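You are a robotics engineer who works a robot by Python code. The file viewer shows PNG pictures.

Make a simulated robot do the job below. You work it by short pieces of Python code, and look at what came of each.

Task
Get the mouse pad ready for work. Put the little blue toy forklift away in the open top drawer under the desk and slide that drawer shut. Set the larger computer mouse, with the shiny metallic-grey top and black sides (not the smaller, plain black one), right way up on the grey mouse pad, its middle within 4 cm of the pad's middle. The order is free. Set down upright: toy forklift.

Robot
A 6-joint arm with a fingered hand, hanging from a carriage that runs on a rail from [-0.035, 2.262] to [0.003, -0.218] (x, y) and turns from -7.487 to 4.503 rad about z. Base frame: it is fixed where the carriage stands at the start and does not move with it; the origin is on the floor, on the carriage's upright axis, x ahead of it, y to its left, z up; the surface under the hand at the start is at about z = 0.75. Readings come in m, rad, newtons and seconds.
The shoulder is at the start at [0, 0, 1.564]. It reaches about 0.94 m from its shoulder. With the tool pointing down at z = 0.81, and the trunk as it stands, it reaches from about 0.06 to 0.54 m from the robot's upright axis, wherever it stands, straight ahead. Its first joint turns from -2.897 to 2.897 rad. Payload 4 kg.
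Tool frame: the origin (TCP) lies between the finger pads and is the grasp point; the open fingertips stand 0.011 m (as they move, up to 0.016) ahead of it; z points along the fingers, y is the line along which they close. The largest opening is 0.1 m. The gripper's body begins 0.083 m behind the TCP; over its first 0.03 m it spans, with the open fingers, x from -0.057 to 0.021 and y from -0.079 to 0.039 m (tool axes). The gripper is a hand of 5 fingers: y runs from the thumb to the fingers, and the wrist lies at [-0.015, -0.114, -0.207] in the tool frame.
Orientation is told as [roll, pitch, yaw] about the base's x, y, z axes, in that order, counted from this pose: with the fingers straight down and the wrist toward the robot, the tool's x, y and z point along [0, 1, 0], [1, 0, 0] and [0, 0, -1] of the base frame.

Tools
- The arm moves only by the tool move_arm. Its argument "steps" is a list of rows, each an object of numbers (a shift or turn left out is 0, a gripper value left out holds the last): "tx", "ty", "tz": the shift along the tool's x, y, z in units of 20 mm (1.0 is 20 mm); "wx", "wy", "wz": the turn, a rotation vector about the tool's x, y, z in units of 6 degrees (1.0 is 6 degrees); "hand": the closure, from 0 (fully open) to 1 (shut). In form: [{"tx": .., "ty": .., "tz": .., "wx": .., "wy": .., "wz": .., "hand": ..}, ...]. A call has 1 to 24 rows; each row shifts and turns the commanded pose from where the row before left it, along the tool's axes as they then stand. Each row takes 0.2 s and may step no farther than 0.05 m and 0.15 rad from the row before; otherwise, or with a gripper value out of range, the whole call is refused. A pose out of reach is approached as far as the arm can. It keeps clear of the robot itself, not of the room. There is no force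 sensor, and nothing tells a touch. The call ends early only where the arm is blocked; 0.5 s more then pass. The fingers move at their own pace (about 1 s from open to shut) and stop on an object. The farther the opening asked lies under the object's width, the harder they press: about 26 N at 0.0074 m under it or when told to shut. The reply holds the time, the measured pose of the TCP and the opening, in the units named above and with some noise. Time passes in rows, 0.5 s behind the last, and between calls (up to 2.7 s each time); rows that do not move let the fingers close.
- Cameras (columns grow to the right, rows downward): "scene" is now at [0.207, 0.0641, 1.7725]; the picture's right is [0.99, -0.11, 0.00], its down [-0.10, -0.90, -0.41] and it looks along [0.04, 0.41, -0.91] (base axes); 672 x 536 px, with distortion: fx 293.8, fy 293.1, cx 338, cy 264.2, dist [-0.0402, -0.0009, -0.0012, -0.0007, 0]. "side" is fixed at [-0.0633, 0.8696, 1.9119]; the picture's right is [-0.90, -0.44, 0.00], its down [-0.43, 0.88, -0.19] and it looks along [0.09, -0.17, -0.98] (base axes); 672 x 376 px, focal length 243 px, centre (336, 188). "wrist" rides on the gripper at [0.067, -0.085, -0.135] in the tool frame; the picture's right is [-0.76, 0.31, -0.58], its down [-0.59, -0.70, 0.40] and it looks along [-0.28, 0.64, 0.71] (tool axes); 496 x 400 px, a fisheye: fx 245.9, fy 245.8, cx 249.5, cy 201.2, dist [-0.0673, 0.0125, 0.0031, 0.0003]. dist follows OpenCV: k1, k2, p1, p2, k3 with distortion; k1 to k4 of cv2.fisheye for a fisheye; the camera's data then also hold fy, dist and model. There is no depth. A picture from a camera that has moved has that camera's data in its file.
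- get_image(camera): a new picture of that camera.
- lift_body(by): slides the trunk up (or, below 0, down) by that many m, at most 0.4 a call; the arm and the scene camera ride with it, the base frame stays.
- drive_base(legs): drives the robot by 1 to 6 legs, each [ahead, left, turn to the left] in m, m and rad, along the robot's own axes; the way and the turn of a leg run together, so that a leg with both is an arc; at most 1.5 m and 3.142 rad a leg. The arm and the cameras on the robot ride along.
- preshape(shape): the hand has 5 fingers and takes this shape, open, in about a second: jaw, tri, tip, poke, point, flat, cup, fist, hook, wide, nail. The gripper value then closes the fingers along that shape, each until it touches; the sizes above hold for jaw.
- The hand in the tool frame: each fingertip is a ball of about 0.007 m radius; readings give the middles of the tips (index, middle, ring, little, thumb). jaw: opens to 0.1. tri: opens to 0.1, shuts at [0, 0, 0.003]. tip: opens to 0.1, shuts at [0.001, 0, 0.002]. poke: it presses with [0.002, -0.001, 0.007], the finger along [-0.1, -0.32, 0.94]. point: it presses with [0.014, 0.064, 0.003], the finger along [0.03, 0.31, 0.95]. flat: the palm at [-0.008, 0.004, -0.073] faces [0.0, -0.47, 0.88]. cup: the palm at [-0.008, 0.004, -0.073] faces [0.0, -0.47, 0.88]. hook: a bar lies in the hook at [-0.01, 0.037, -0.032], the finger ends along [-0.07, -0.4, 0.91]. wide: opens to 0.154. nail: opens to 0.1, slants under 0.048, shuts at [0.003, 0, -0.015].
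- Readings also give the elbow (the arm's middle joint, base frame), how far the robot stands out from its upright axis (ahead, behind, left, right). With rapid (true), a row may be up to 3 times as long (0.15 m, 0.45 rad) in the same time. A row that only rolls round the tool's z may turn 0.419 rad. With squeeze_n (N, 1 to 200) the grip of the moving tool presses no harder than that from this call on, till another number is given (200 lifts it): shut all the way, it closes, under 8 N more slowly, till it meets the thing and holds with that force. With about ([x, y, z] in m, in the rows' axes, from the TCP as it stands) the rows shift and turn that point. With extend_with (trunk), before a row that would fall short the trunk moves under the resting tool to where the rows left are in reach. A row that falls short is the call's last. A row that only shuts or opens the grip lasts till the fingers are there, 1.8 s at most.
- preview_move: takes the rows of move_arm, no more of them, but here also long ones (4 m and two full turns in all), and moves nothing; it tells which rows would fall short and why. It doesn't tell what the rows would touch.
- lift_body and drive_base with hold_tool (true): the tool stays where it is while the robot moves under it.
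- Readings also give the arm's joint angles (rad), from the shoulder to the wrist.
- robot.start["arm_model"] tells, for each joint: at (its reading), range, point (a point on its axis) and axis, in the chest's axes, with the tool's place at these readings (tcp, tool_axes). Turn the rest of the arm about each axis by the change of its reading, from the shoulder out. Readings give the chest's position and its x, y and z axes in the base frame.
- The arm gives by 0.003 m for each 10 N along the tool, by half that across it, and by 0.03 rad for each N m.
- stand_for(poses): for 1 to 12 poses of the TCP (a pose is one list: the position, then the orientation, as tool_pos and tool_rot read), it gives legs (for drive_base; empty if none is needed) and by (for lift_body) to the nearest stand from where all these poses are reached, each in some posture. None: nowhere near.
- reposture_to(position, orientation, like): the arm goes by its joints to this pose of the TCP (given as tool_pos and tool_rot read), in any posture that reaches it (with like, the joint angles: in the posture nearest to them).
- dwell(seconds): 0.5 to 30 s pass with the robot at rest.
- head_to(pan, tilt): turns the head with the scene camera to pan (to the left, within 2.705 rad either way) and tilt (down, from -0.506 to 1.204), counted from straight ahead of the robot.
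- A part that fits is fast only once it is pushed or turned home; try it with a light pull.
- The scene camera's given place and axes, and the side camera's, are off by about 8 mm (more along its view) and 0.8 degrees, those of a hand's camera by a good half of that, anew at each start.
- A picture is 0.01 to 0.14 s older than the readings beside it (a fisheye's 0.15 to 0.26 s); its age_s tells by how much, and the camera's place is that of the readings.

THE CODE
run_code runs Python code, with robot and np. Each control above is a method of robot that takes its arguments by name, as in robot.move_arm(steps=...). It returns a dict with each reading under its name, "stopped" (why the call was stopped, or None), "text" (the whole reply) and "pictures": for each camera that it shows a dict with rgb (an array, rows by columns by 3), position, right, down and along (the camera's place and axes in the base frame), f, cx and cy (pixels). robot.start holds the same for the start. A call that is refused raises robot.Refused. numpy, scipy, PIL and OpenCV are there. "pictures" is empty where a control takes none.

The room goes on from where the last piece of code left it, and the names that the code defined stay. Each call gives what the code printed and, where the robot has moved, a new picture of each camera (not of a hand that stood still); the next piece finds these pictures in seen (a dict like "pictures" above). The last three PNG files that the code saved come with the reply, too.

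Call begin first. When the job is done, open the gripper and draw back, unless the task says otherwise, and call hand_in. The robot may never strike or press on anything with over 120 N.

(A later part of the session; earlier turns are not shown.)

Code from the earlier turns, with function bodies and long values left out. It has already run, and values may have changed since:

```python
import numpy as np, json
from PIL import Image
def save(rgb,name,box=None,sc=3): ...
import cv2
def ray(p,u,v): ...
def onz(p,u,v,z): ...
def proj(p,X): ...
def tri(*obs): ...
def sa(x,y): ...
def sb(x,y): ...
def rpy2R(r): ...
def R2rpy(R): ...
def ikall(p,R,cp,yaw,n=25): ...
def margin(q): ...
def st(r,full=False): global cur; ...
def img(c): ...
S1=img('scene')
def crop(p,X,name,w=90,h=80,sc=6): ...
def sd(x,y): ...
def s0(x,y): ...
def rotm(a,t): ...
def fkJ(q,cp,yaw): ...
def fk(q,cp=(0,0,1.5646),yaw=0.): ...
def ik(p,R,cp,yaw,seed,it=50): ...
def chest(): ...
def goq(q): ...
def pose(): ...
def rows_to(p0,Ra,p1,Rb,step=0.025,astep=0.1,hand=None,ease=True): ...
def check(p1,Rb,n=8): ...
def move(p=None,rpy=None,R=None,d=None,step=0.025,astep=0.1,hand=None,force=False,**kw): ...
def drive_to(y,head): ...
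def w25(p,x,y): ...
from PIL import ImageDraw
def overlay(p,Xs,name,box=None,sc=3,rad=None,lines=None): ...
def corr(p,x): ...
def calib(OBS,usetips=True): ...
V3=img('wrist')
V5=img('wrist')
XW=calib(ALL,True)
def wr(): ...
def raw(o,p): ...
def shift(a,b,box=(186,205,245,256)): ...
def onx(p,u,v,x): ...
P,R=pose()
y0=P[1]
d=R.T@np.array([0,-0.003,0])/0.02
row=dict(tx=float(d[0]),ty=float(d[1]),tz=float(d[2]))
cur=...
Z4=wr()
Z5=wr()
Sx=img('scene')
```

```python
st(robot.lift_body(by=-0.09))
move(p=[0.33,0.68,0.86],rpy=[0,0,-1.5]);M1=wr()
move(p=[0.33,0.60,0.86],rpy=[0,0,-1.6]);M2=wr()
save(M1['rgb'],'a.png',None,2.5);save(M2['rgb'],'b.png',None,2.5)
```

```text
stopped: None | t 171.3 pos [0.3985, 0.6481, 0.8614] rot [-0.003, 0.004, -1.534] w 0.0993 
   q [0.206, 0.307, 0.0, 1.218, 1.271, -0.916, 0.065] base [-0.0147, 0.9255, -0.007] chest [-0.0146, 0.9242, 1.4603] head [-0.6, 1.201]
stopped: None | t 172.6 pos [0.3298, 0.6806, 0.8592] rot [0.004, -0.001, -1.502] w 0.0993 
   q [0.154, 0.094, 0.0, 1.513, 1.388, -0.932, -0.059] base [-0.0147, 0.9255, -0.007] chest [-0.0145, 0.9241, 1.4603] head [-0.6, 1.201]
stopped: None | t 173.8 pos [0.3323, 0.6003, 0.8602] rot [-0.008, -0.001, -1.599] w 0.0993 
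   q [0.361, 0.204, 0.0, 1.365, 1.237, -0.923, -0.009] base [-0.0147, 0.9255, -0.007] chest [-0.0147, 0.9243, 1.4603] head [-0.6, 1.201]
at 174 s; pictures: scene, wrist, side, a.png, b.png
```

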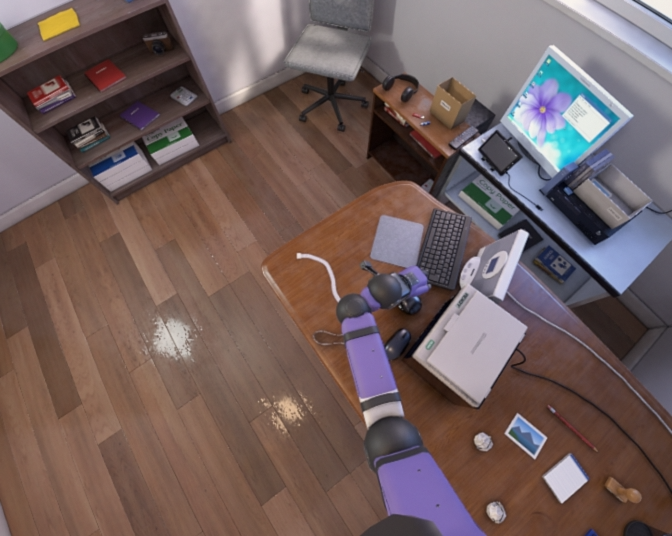

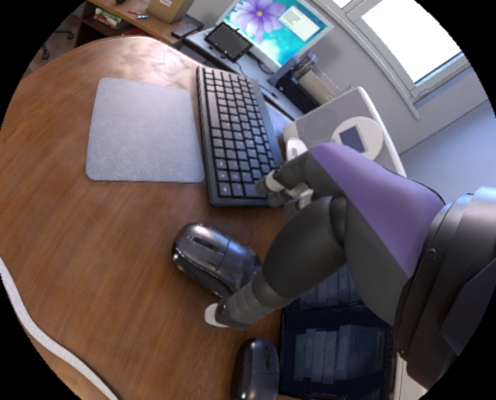

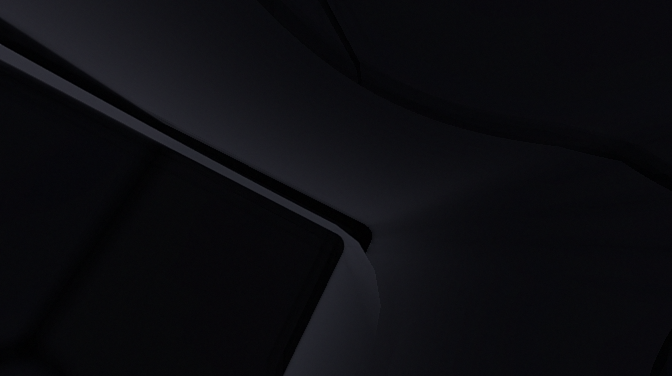

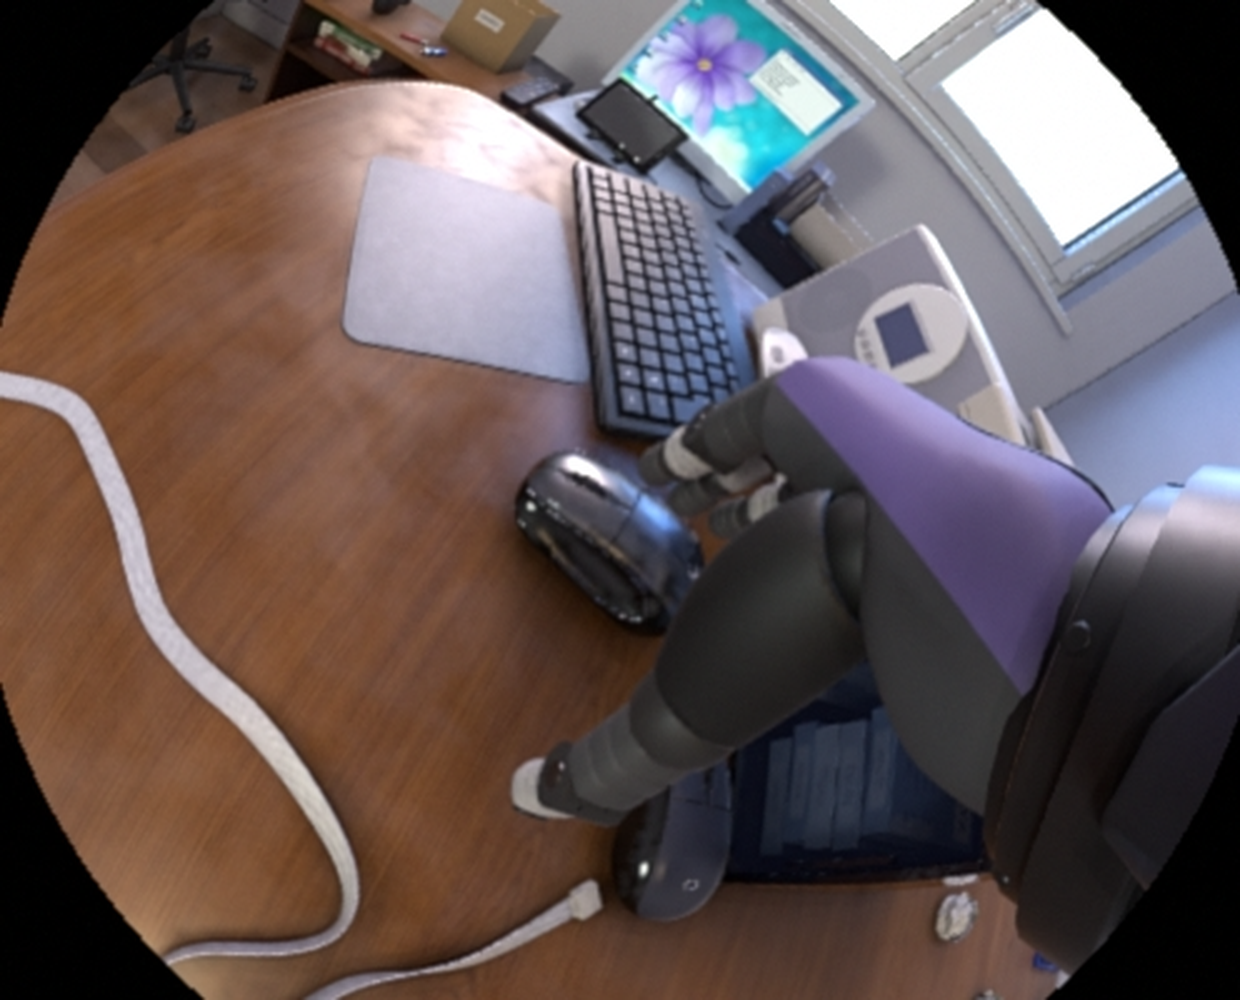

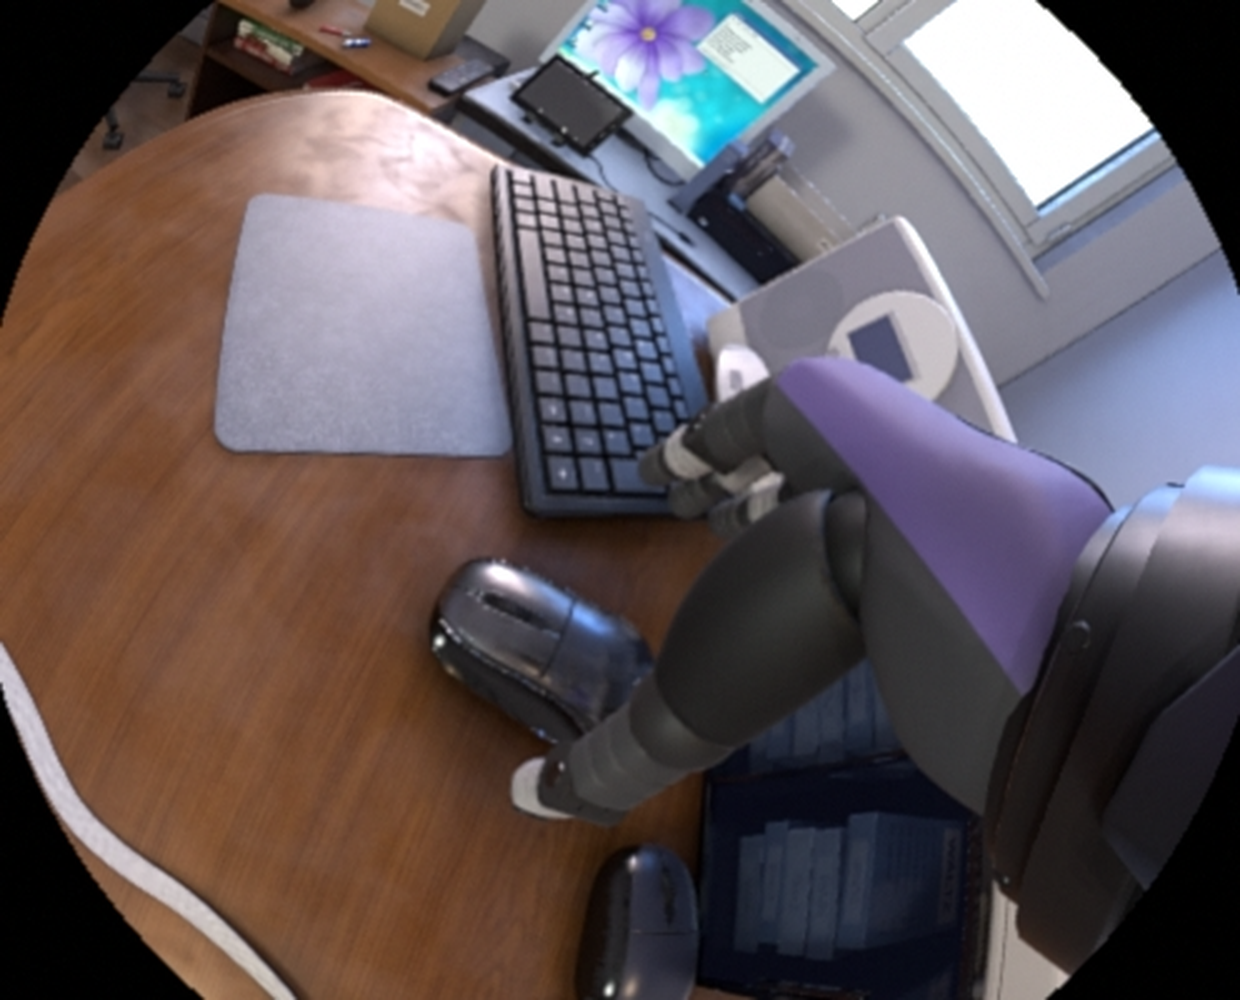

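```python
def topdown(p,x0,x1,y0,y1,z,res=0.0004,grid=0.02):
    xs=np.arange(x0,x1,res);ys=np.arange(y1,y0,-res);X,Y=np.meshgrid(xs,ys)
    uv=proj(p,np.stack([X.ravel(),Y.ravel(),np.full(X.size,z)],1)).astype(np.float32).reshape(*X.shape,2)
    im=cv2.remap(np.asarray(p['rgb']).astype(np.uint8),uv[...,0],uv[...,1],cv2.INTER_CUBIC)
    im=(255*(im/255.)**0.7).astype(np.uint8)
    im=Image.fromarray(im);d=ImageDraw.Draw(im)
    for x in np.arange(np.ceil(x0/grid)*grid,x1,grid):
        d.text(((x-x0)/res-8,0),f'{x:.2f}',fill=(255,255,0))
        for y in np.arange(np.ceil(y0/grid)*grid,y1,grid):
            a,b=(x-x0)/res,(y1-y)/res;d.line([a-2,b,a+2,b],fill=(0,255,0));d.line([a,b-2,a,b+2],fill=(0,255,0))
    for y in np.arange(np.ceil(y0/grid)*grid,y1,grid): d.text((0,(y1-y)/res-5),f'{y:.2f}',fill=(255,255,0))
    return im
def sheet(ims,name,cols=2):
    w,h=ims[0].size;S=Image.new('RGB',(w*cols,h*((len(ims)+cols-1)//cols)))
    for i,m in enumerate(ims): S.paste(m,((i%cols)*w,(i//cols)*h))
    S.save(name)
cV3=corr(V3,XW);cV5=corr(V5,XW)
sheet([topdown(p,0.18,0.42,0.48,0.68,0.76) for p in (M1,M2,cV5,S1)],'a.png')
MC=[0.31,0.585,0.775]
m1=crop(M1,MC,'b.png',55,50,9);m2=crop(M2,MC,'c.png',55,50,9)
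```

```text
b.png (192, 161, 302, 261) 9
c.png (166, 209, 276, 309) 9
at 174 s; pictures: a.png, b.png, c.png
```

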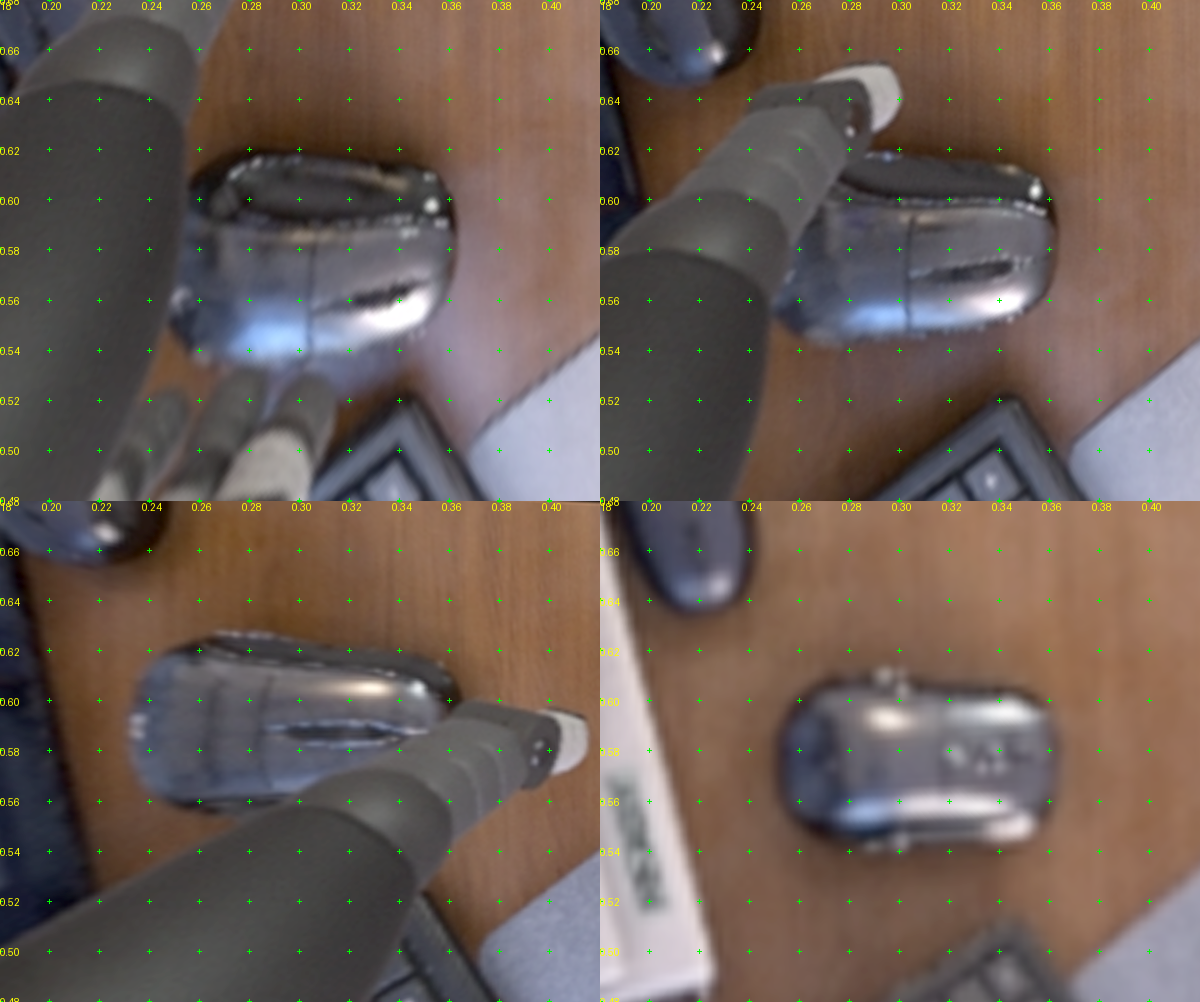

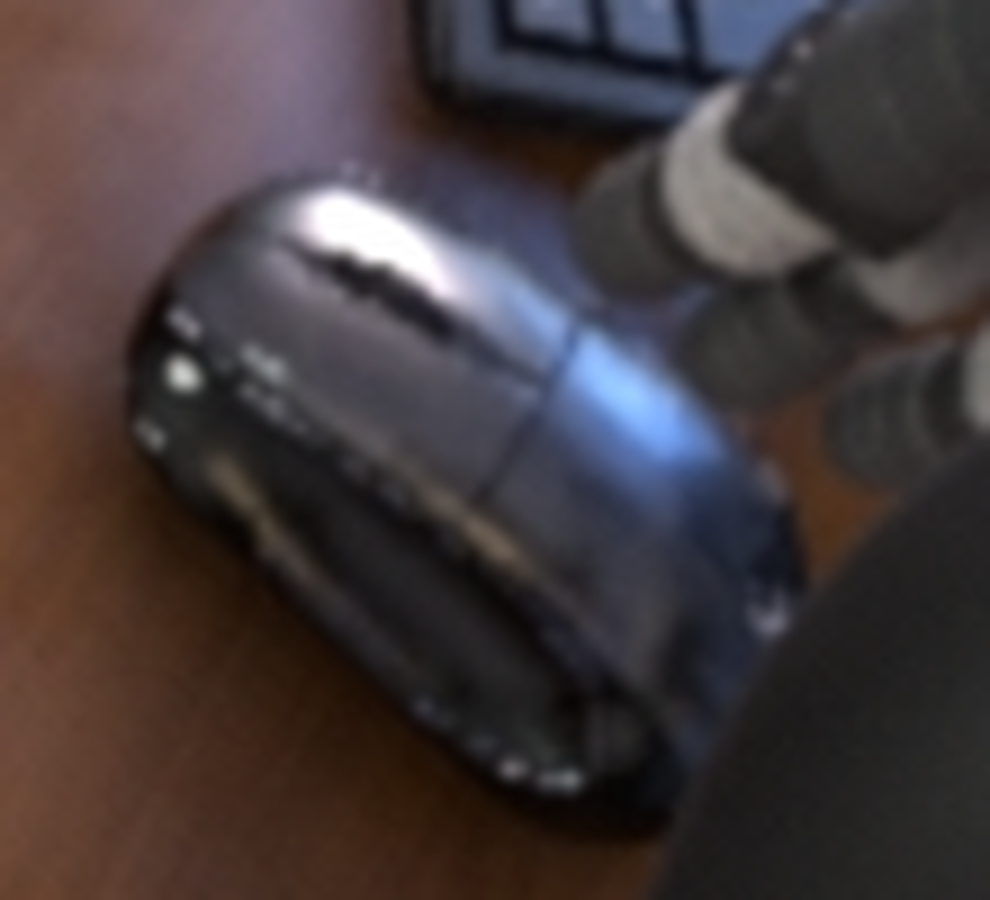

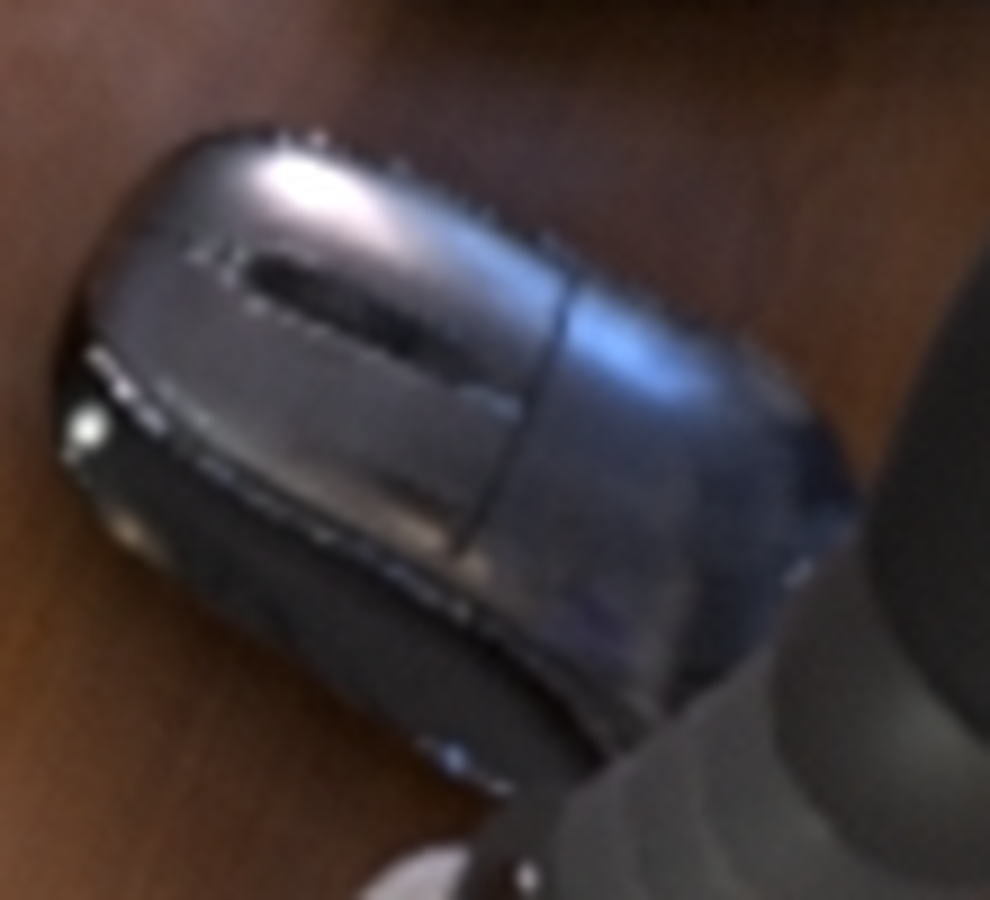

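```python
o5=proj(cV5,[0.287,0.587,0.76])[0]
print('seam',tri(m1(547,390),m2(527,408)),tri(m1(547,390),m2(527,408),(cV5,o5[0],o5[1])))
print('wheel front',tri(m1(305,255),m2(245,272)))
print(check(np.array([0.313,0.584,0.768]),rpy2R([0,0,-1.58])))
move(p=[0.313,0.584,0.81],rpy=[0,0,-1.58],hand=0.08,step=0.015)
r=st(robot.move_arm(steps=[{'hand':0.08}]));print(r['fingertips'])
W=wr();P,R=pose();tips=np.array(cur['fingertips']);T=P+tips@R.T;print(T)
Td=T.copy();Td[:,2]-=0.042
overlay(W,np.r_[T,Td],'a.png',(130,120,340,350),5,0.007)
```

```text
seam (array([0.3166, 0.5866, 0.7932]), [0.0004, 0.0004]) (array([0.3173, 0.5872, 0.7921]), [0.0018, 0.001, 0.0028])
wheel front (array([0.3509, 0.5857, 0.7817]), [0.0005, 0.0005])
(np.float64(8.669204967973024e-07), np.float64(0.2888497272968915), array([ 0.4688,  0.1848,  0.    ,  1.0785,  0.8215, -0.7467,  0.3773]))
stopped: None | t 175.0 pos [0.3112, 0.5845, 0.81] rot [0.005, 0.002, -1.58] w 0.0828 
   q [0.452, 0.152, 0.0, 1.262, 0.951, -0.846, 0.222] base [-0.0147, 0.9255, -0.007] chest [-0.0146, 0.9242, 1.4603] head [-0.6, 1.201]
stopped: None | t 175.3 pos [0.3112, 0.5845, 0.8102] rot [0.005, 0.002, -1.58] w 0.0828 
   q [0.45, 0.152, 0.0, 1.262, 0.951, -0.846, 0.222] base [-0.0147, 0.9255, -0.007] chest [-0.0146, 0.9242, 1.4603] head [-0.6, 1.201]
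[[0.0057, 0.0523, 0.0009], [-0.0109, 0.053, 0.0027], [-0.0271, 0.0535, -0.0002], [-0.0429, 0.0509, -0.0188], [-0.0005, -0.0543, 0.0028]]
[[0.3164 0.5322 0.8092]
 [0.2998 0.5316 0.8073]
 [0.2836 0.5313 0.8102]
 [0.2677 0.534  0.8287]
 [0.3112 0.6388 0.8075]]
at 175 s; pictures: scene, wrist, side, a.png
```

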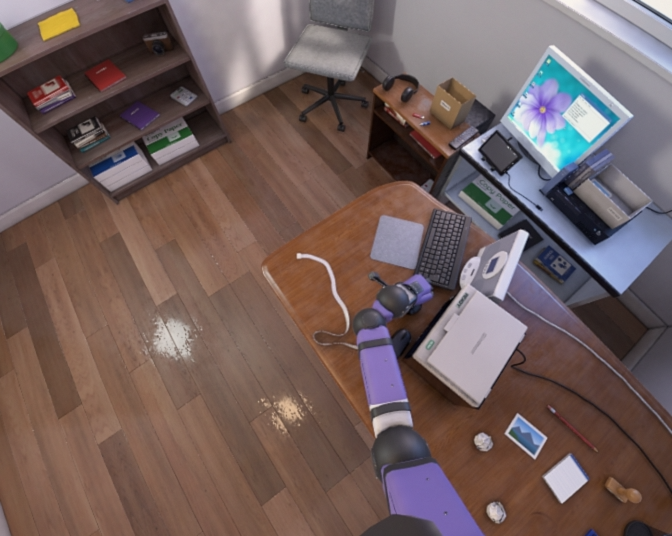

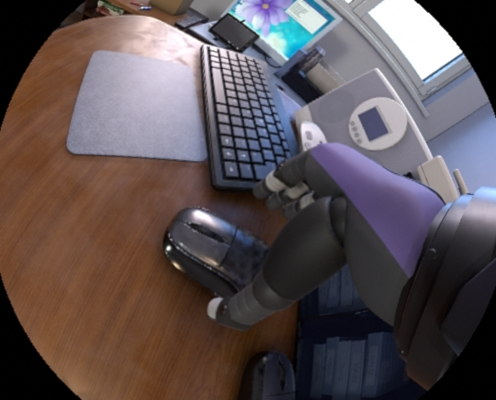

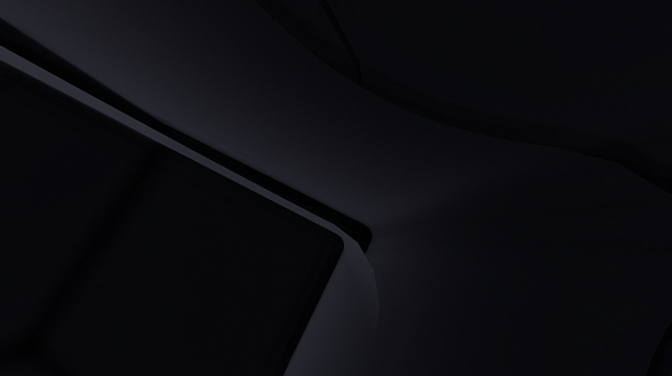

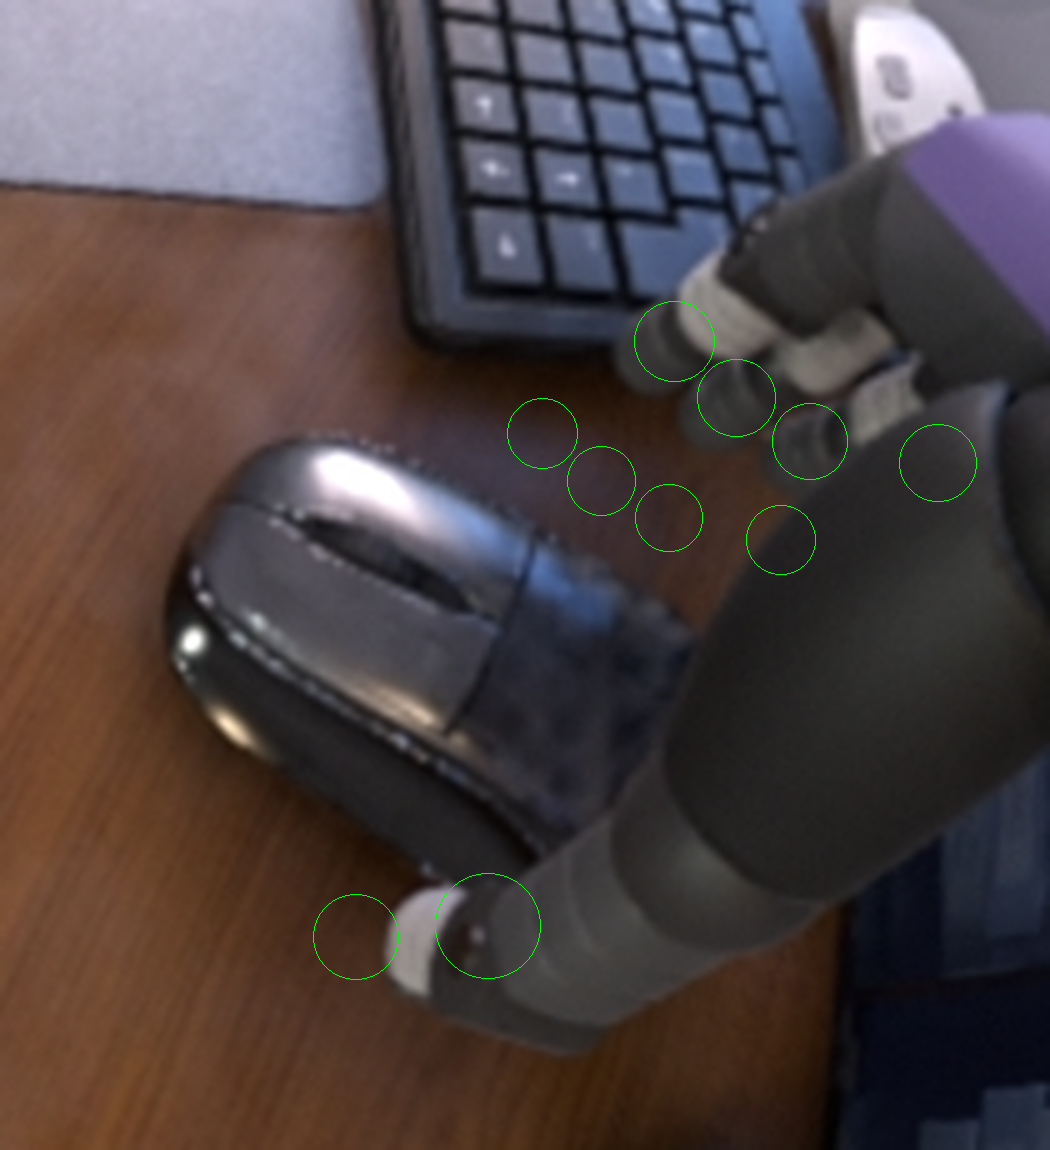

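```python
st(robot.move_arm(steps=[{'hand':0.02}]))
move(p=[0.314,0.586,0.768],rpy=[0,0,-1.58],step=0.007)
Wpre=wr();save(Wpre['rgb'],'a.png',(130,120,340,350),5)
r=st(robot.move_arm(steps=[{'hand':0.15}],squeeze_n=12));print(r['fingertips'])
r=st(robot.move_arm(steps=[{'hand':1.0},{},{}],squeeze_n=12));print(r['fingertips'])
Pg,Rg=pose();WM=wr();save(WM['rgb'],'b.png',(130,120,340,350),5)
```

```text
stopped: None | t 178.1 pos [0.3112, 0.5846, 0.8103] rot [0.005, 0.002, -1.58] w 0.0976 
   q [0.45, 0.152, 0.0, 1.262, 0.951, -0.846, 0.222] base [-0.0147, 0.9255, -0.007] chest [-0.0146, 0.9242, 1.4603] head [-0.6, 1.201]
stopped: None | t 179.9 pos [0.3129, 0.584, 0.7663] rot [-0.002, -0.005, -1.581] w 0.0977 
   q [0.457, 0.183, 0.0, 1.073, 0.833, -0.74, 0.382] base [-0.0147, 0.9255, -0.007] chest [-0.0147, 0.9242, 1.4603] head [-0.6, 1.201]
stopped: None | t 181.1 pos [0.313, 0.5841, 0.7665] rot [-0.002, -0.005, -1.581] w 0.0852 
   q [0.457, 0.182, 0.0, 1.077, 0.833, -0.742, 0.382] base [-0.0147, 0.9255, -0.007] chest [-0.0146, 0.9242, 1.4603] head [-0.6, 1.201]
[[0.0061, 0.0488, 0.0018], [-0.0112, 0.05, 0.0027], [-0.0264, 0.0502, 0.001], [-0.043, 0.0493, -0.0172], [-0.0001, -0.0501, 0.0025]]
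stopped: None | t 183.0 pos [0.3135, 0.5862, 0.7685] rot [0.0, -0.005, -1.581] w 0.0543 
   q [0.459, 0.182, 0.0, 1.082, 0.834, -0.745, 0.377] base [-0.0147, 0.9255, -0.007] chest [-0.0146, 0.9242, 1.4603] head [-0.6, 1.201]
[[0.0058, 0.0319, 0.0037], [-0.0103, 0.0346, 0.0043], [-0.0273, 0.0356, -0.0001], [-0.043, 0.029, -0.0121], [0.0011, -0.0378, 0.0045]]
at 183 s; pictures: scene, wrist, side, a.png, b.png
```

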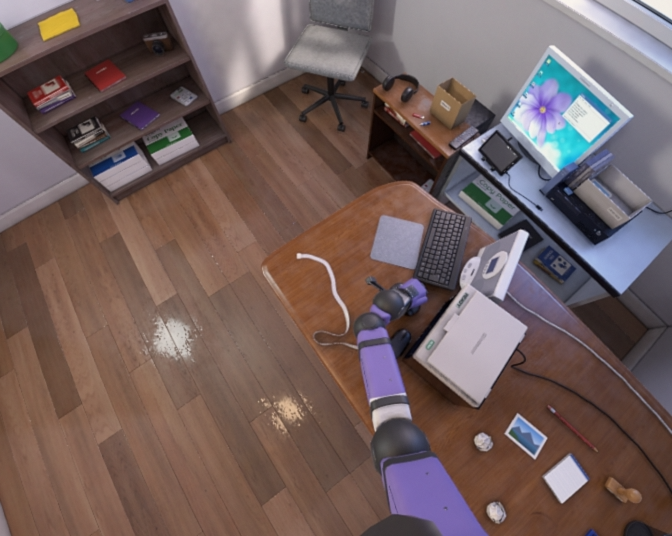

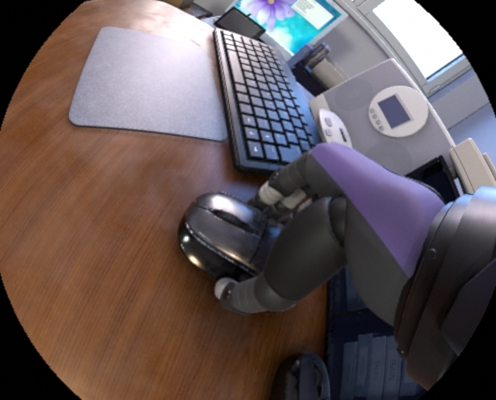

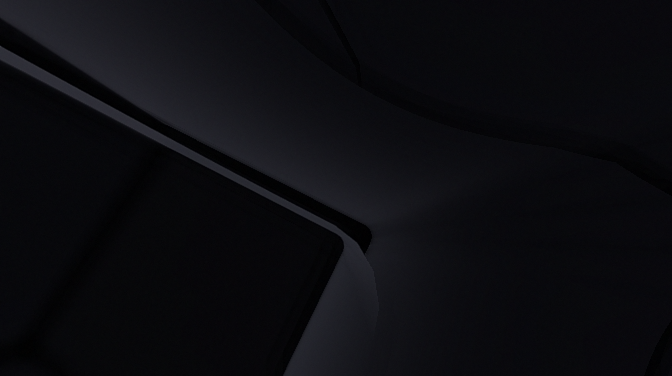

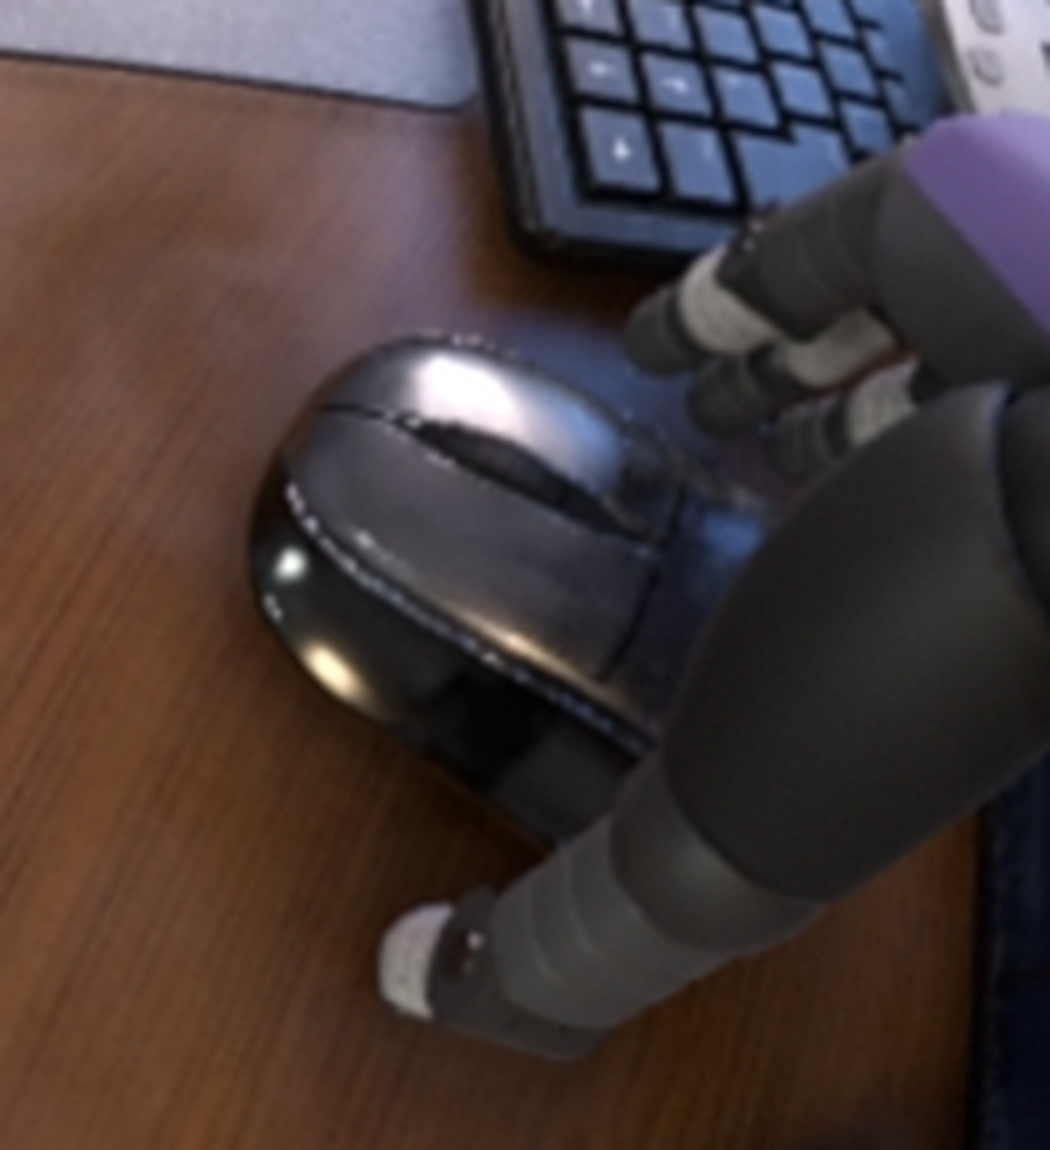

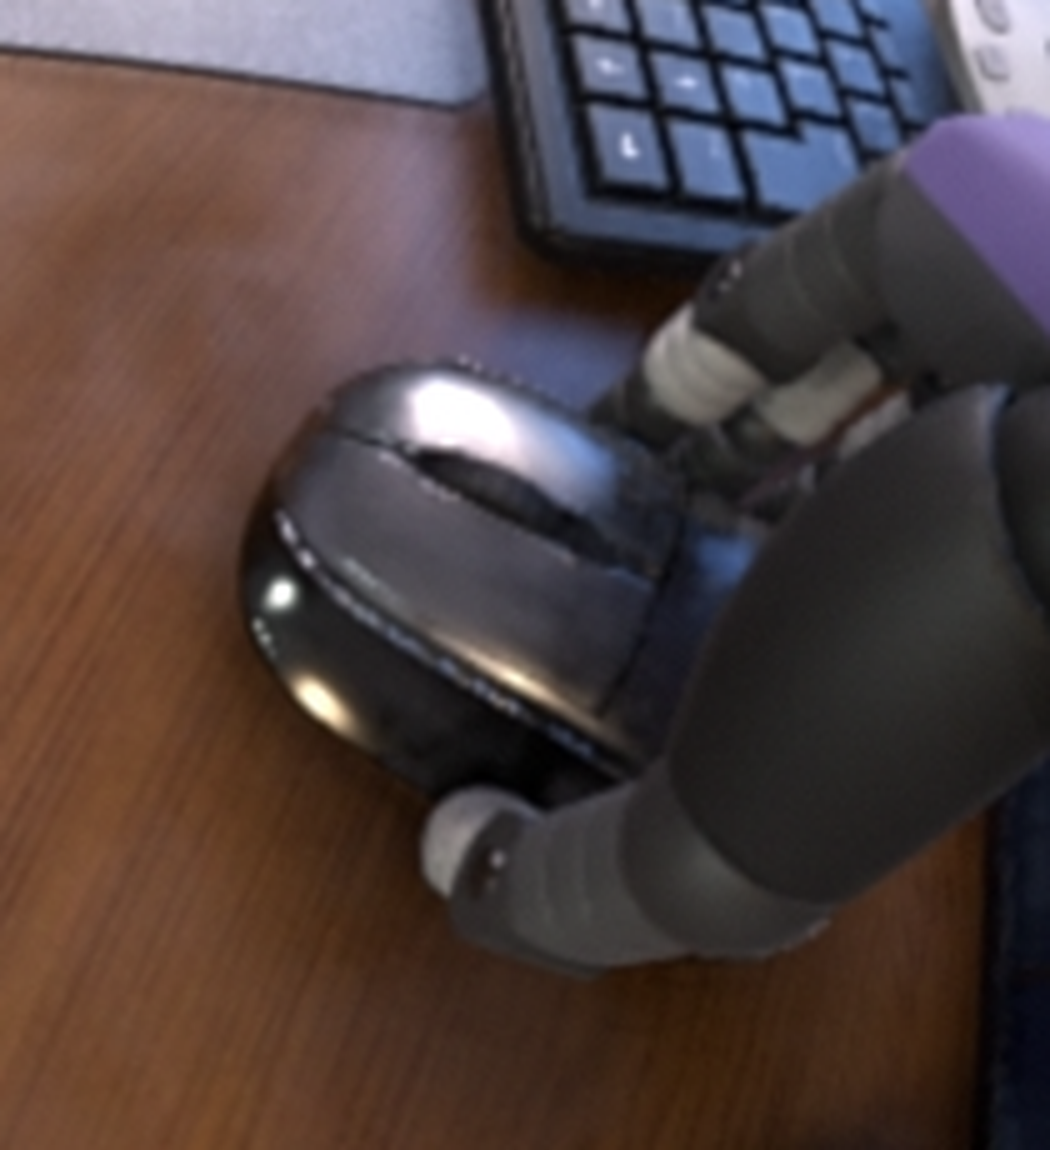

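```python
move(d=[0,0,0.02],step=0.005)
W=wr();print(shift(WM,W,(195,205,255,270)),cur['fingertips']);save(W['rgb'],'a.png',(130,120,340,350),5)
```

```text
stopped: None | t 184.4 pos [0.3122, 0.5854, 0.7874] rot [-0.002, -0.005, -1.581] w 0.0371 
   q [0.452, 0.166, 0.0, 1.168, 0.892, -0.792, 0.304] base [-0.0147, 0.9255, -0.007] chest [-0.0147, 0.9242, 1.4603] head [-0.6, 1.201]
(array([-7.54,  1.88]), 0.839) [[0.0059, 0.0237, 0.0036], [-0.011, 0.0259, 0.0044], [-0.027, 0.032, 0.0], [-0.0414, 0.0205, -0.0123], [0.0001, -0.0303, 0.0022]]
at 184 s; pictures: scene, wrist, side, a.png
```

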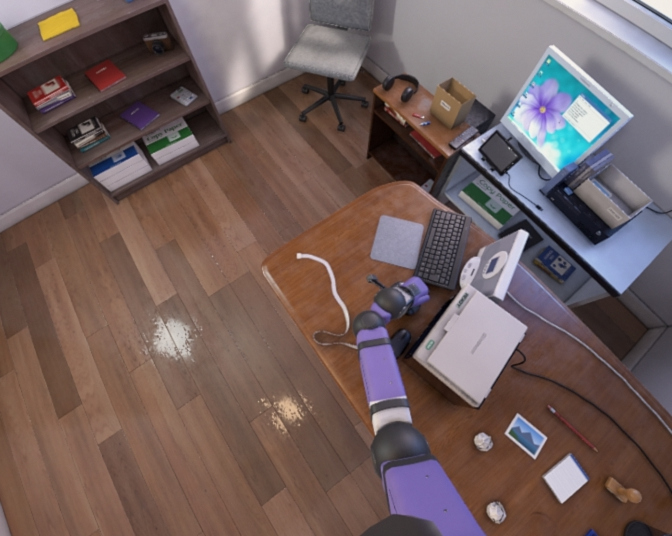

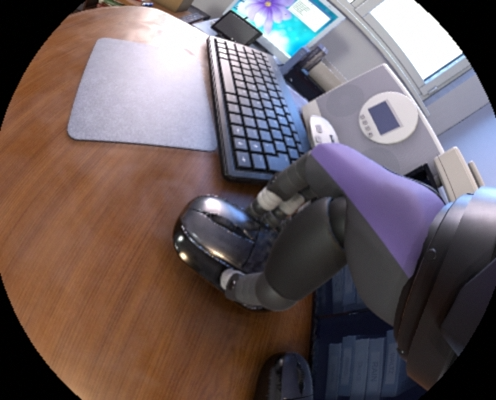

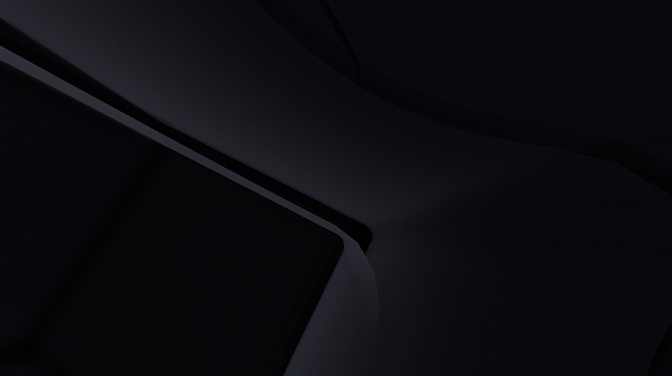

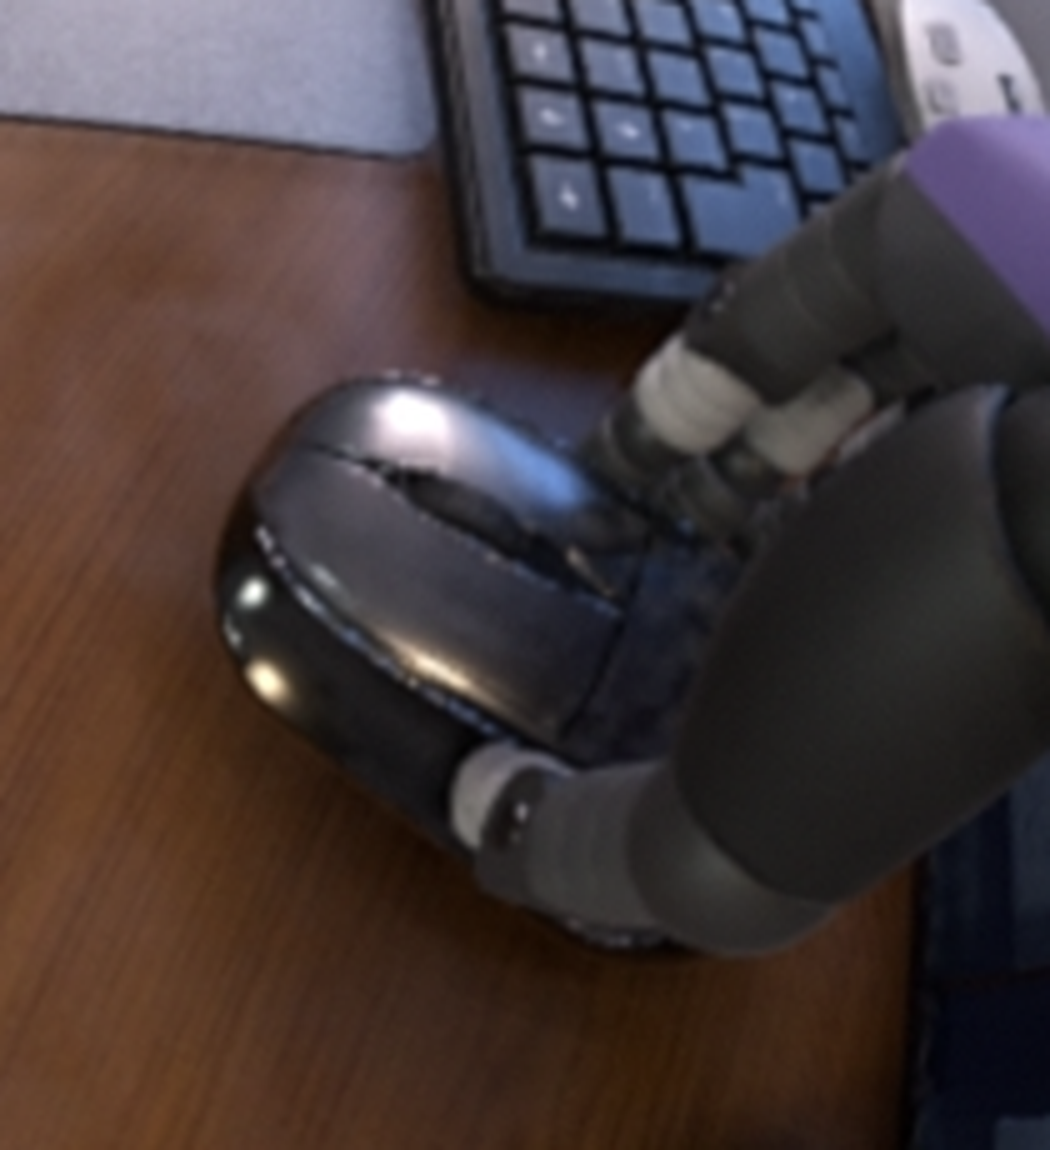

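```python
def z5(p,x,y): return (p,130+(x+.5)/5-.5,120+(y+.5)/5-.5)
for n,pp,a,b in [('pre',Wpre,(657,550),(420,425)),('closed',WM,(655,580),(412,452)),('lifted',W,(620,612),(385,472))]:
    print(n,onz(*z5(pp,*a),0.7925),onz(*z5(pp,*b),0.7817))
```

```text
pre [0.321  0.5929 0.7925] [0.3539 0.5908 0.7817]
closed [0.3197 0.5952 0.7925] [0.3535 0.5932 0.7817]
lifted [0.3125 0.5899 0.7925] [0.3505 0.586  0.7817]
at 184 s; pictures: none, as the robot has not moved
```

```python
W0_=W
for k in range(4):
    r=robot.move_arm(steps=[{'tz':0.15},{}]);cur=r
    w=wr();print(r['tool_pos'],r['gripper_width'],[r['fingertips'][i] for i in (0,1,2,4)],shift(W0_,w,(185,205,250,265)))
save(w['rgb'],'a.png',(130,120,340,350),5)
```

```text
[0.3138, 0.5858, 0.7848] 0.0378 [[0.0058, 0.0226, 0.0041], [-0.011, 0.0249, 0.0043], [-0.0276, 0.0309, 0.0], [0.0001, -0.0303, 0.0022]] (array([-0.67, -0.3 ]), 0.99)
[0.3135, 0.5855, 0.7826] 0.0376 [[0.0058, 0.0226, 0.0041], [-0.011, 0.0249, 0.0043], [-0.0276, 0.0309, 0.0], [0.0001, -0.0303, 0.0022]] (array([-0.87, -0.24]), 0.991)
[0.3139, 0.5871, 0.7797] 0.0374 [[0.0058, 0.0226, 0.0041], [-0.011, 0.0249, 0.0043], [-0.0276, 0.0309, 0.0], [0.0001, -0.0303, 0.0022]] (array([-0.07,  1.02]), 0.981)
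[0.3146, 0.5858, 0.7779] 0.0375 [[0.0058, 0.0226, 0.0041], [-0.0121, 0.0255, 0.0033], [-0.0276, 0.0309, 0.0], [0.0001, -0.0303, 0.0022]] (array([3.66, 4.04]), 0.913)
at 187 s; pictures: scene, wrist, side, a.png
```

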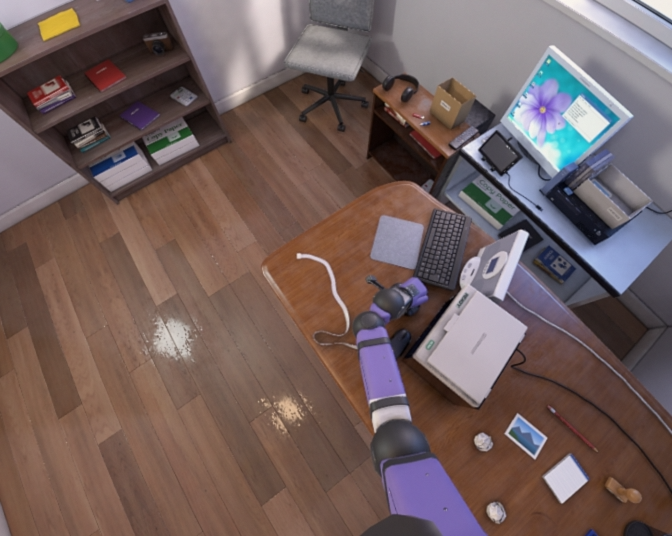

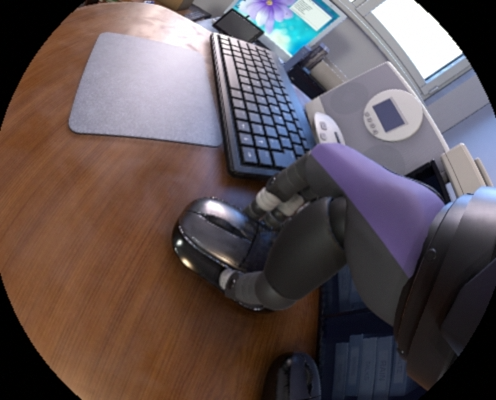

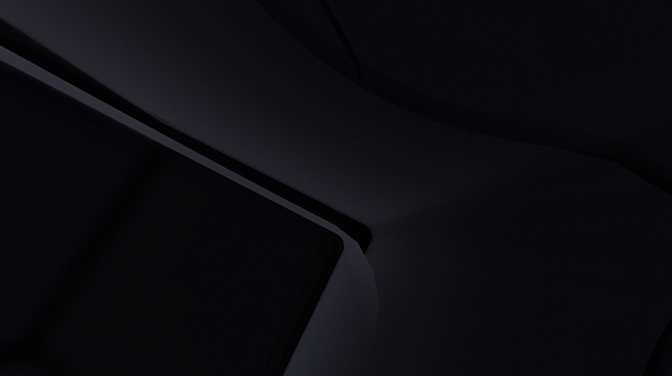

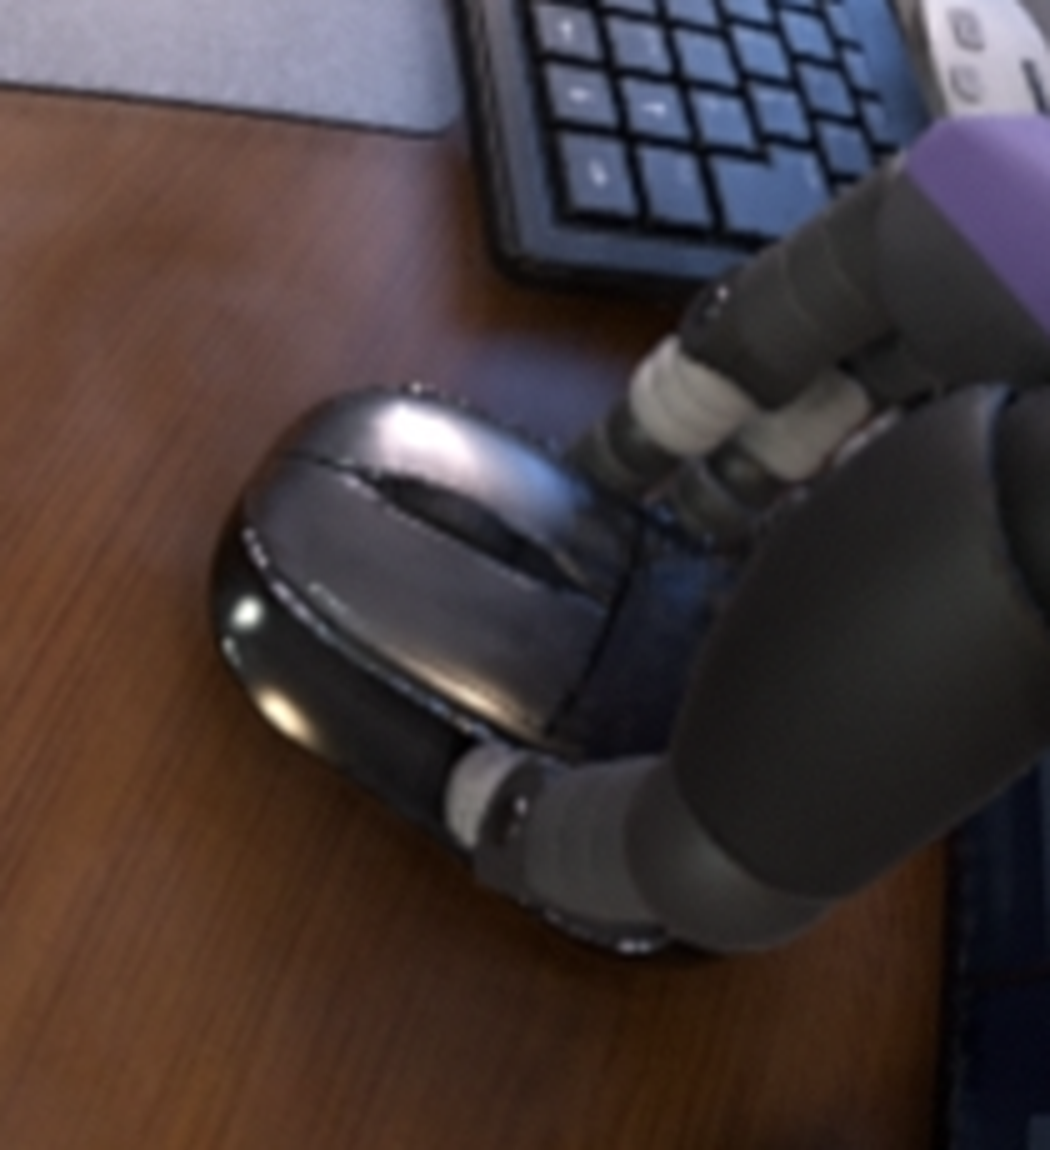

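```python
move(d=[0,0,0.015],step=0.005)
Wa=wr();print(cur['gripper_width'],cur['fingertips'])
st(robot.dwell(seconds=3))
Wb=wr();print(shift(Wa,Wb,(185,205,250,265)),shift(W0_,Wb,(185,205,250,265)),cur['fingertips'])
save(Wb['rgb'],'a.png',(130,120,340,350),5)
```

```text
stopped: None | t 187.7 pos [0.3141, 0.5867, 0.7905] rot [0.0, -0.006, -1.581] w 0.0374 
   q [0.449, 0.164, 0.0, 1.182, 0.904, -0.799, 0.293] base [-0.0147, 0.9255, -0.007] chest [-0.0146, 0.9242, 1.4603] head [-0.6, 1.201]
0.0374 [[0.0058, 0.0226, 0.0041], [-0.0113, 0.0254, 0.0039], [-0.0275, 0.0312, 0.001], [-0.0414, 0.0205, -0.0123], [-0.0017, -0.0295, 0.0028]]
stopped: None | t 190.7 pos [0.314, 0.5868, 0.7902] rot [-0.002, -0.006, -1.581] w 0.0374 
   q [0.449, 0.164, 0.0, 1.18, 0.902, -0.799, 0.293] base [-0.0147, 0.9255, -0.007] chest [-0.0146, 0.9242, 1.4603] head [-0.6, 1.201]
(array([ 0.42, -0.47]), 0.99) (array([1.29, 1.72]), 0.964) [[0.0058, 0.0226, 0.0041], [-0.0113, 0.0254, 0.0039], [-0.0275, 0.0312, 0.001], [-0.0414, 0.0205, -0.0123], [0.0002, -0.0301, 0.0032]]
at 191 s; pictures: scene, wrist, side, a.png
```

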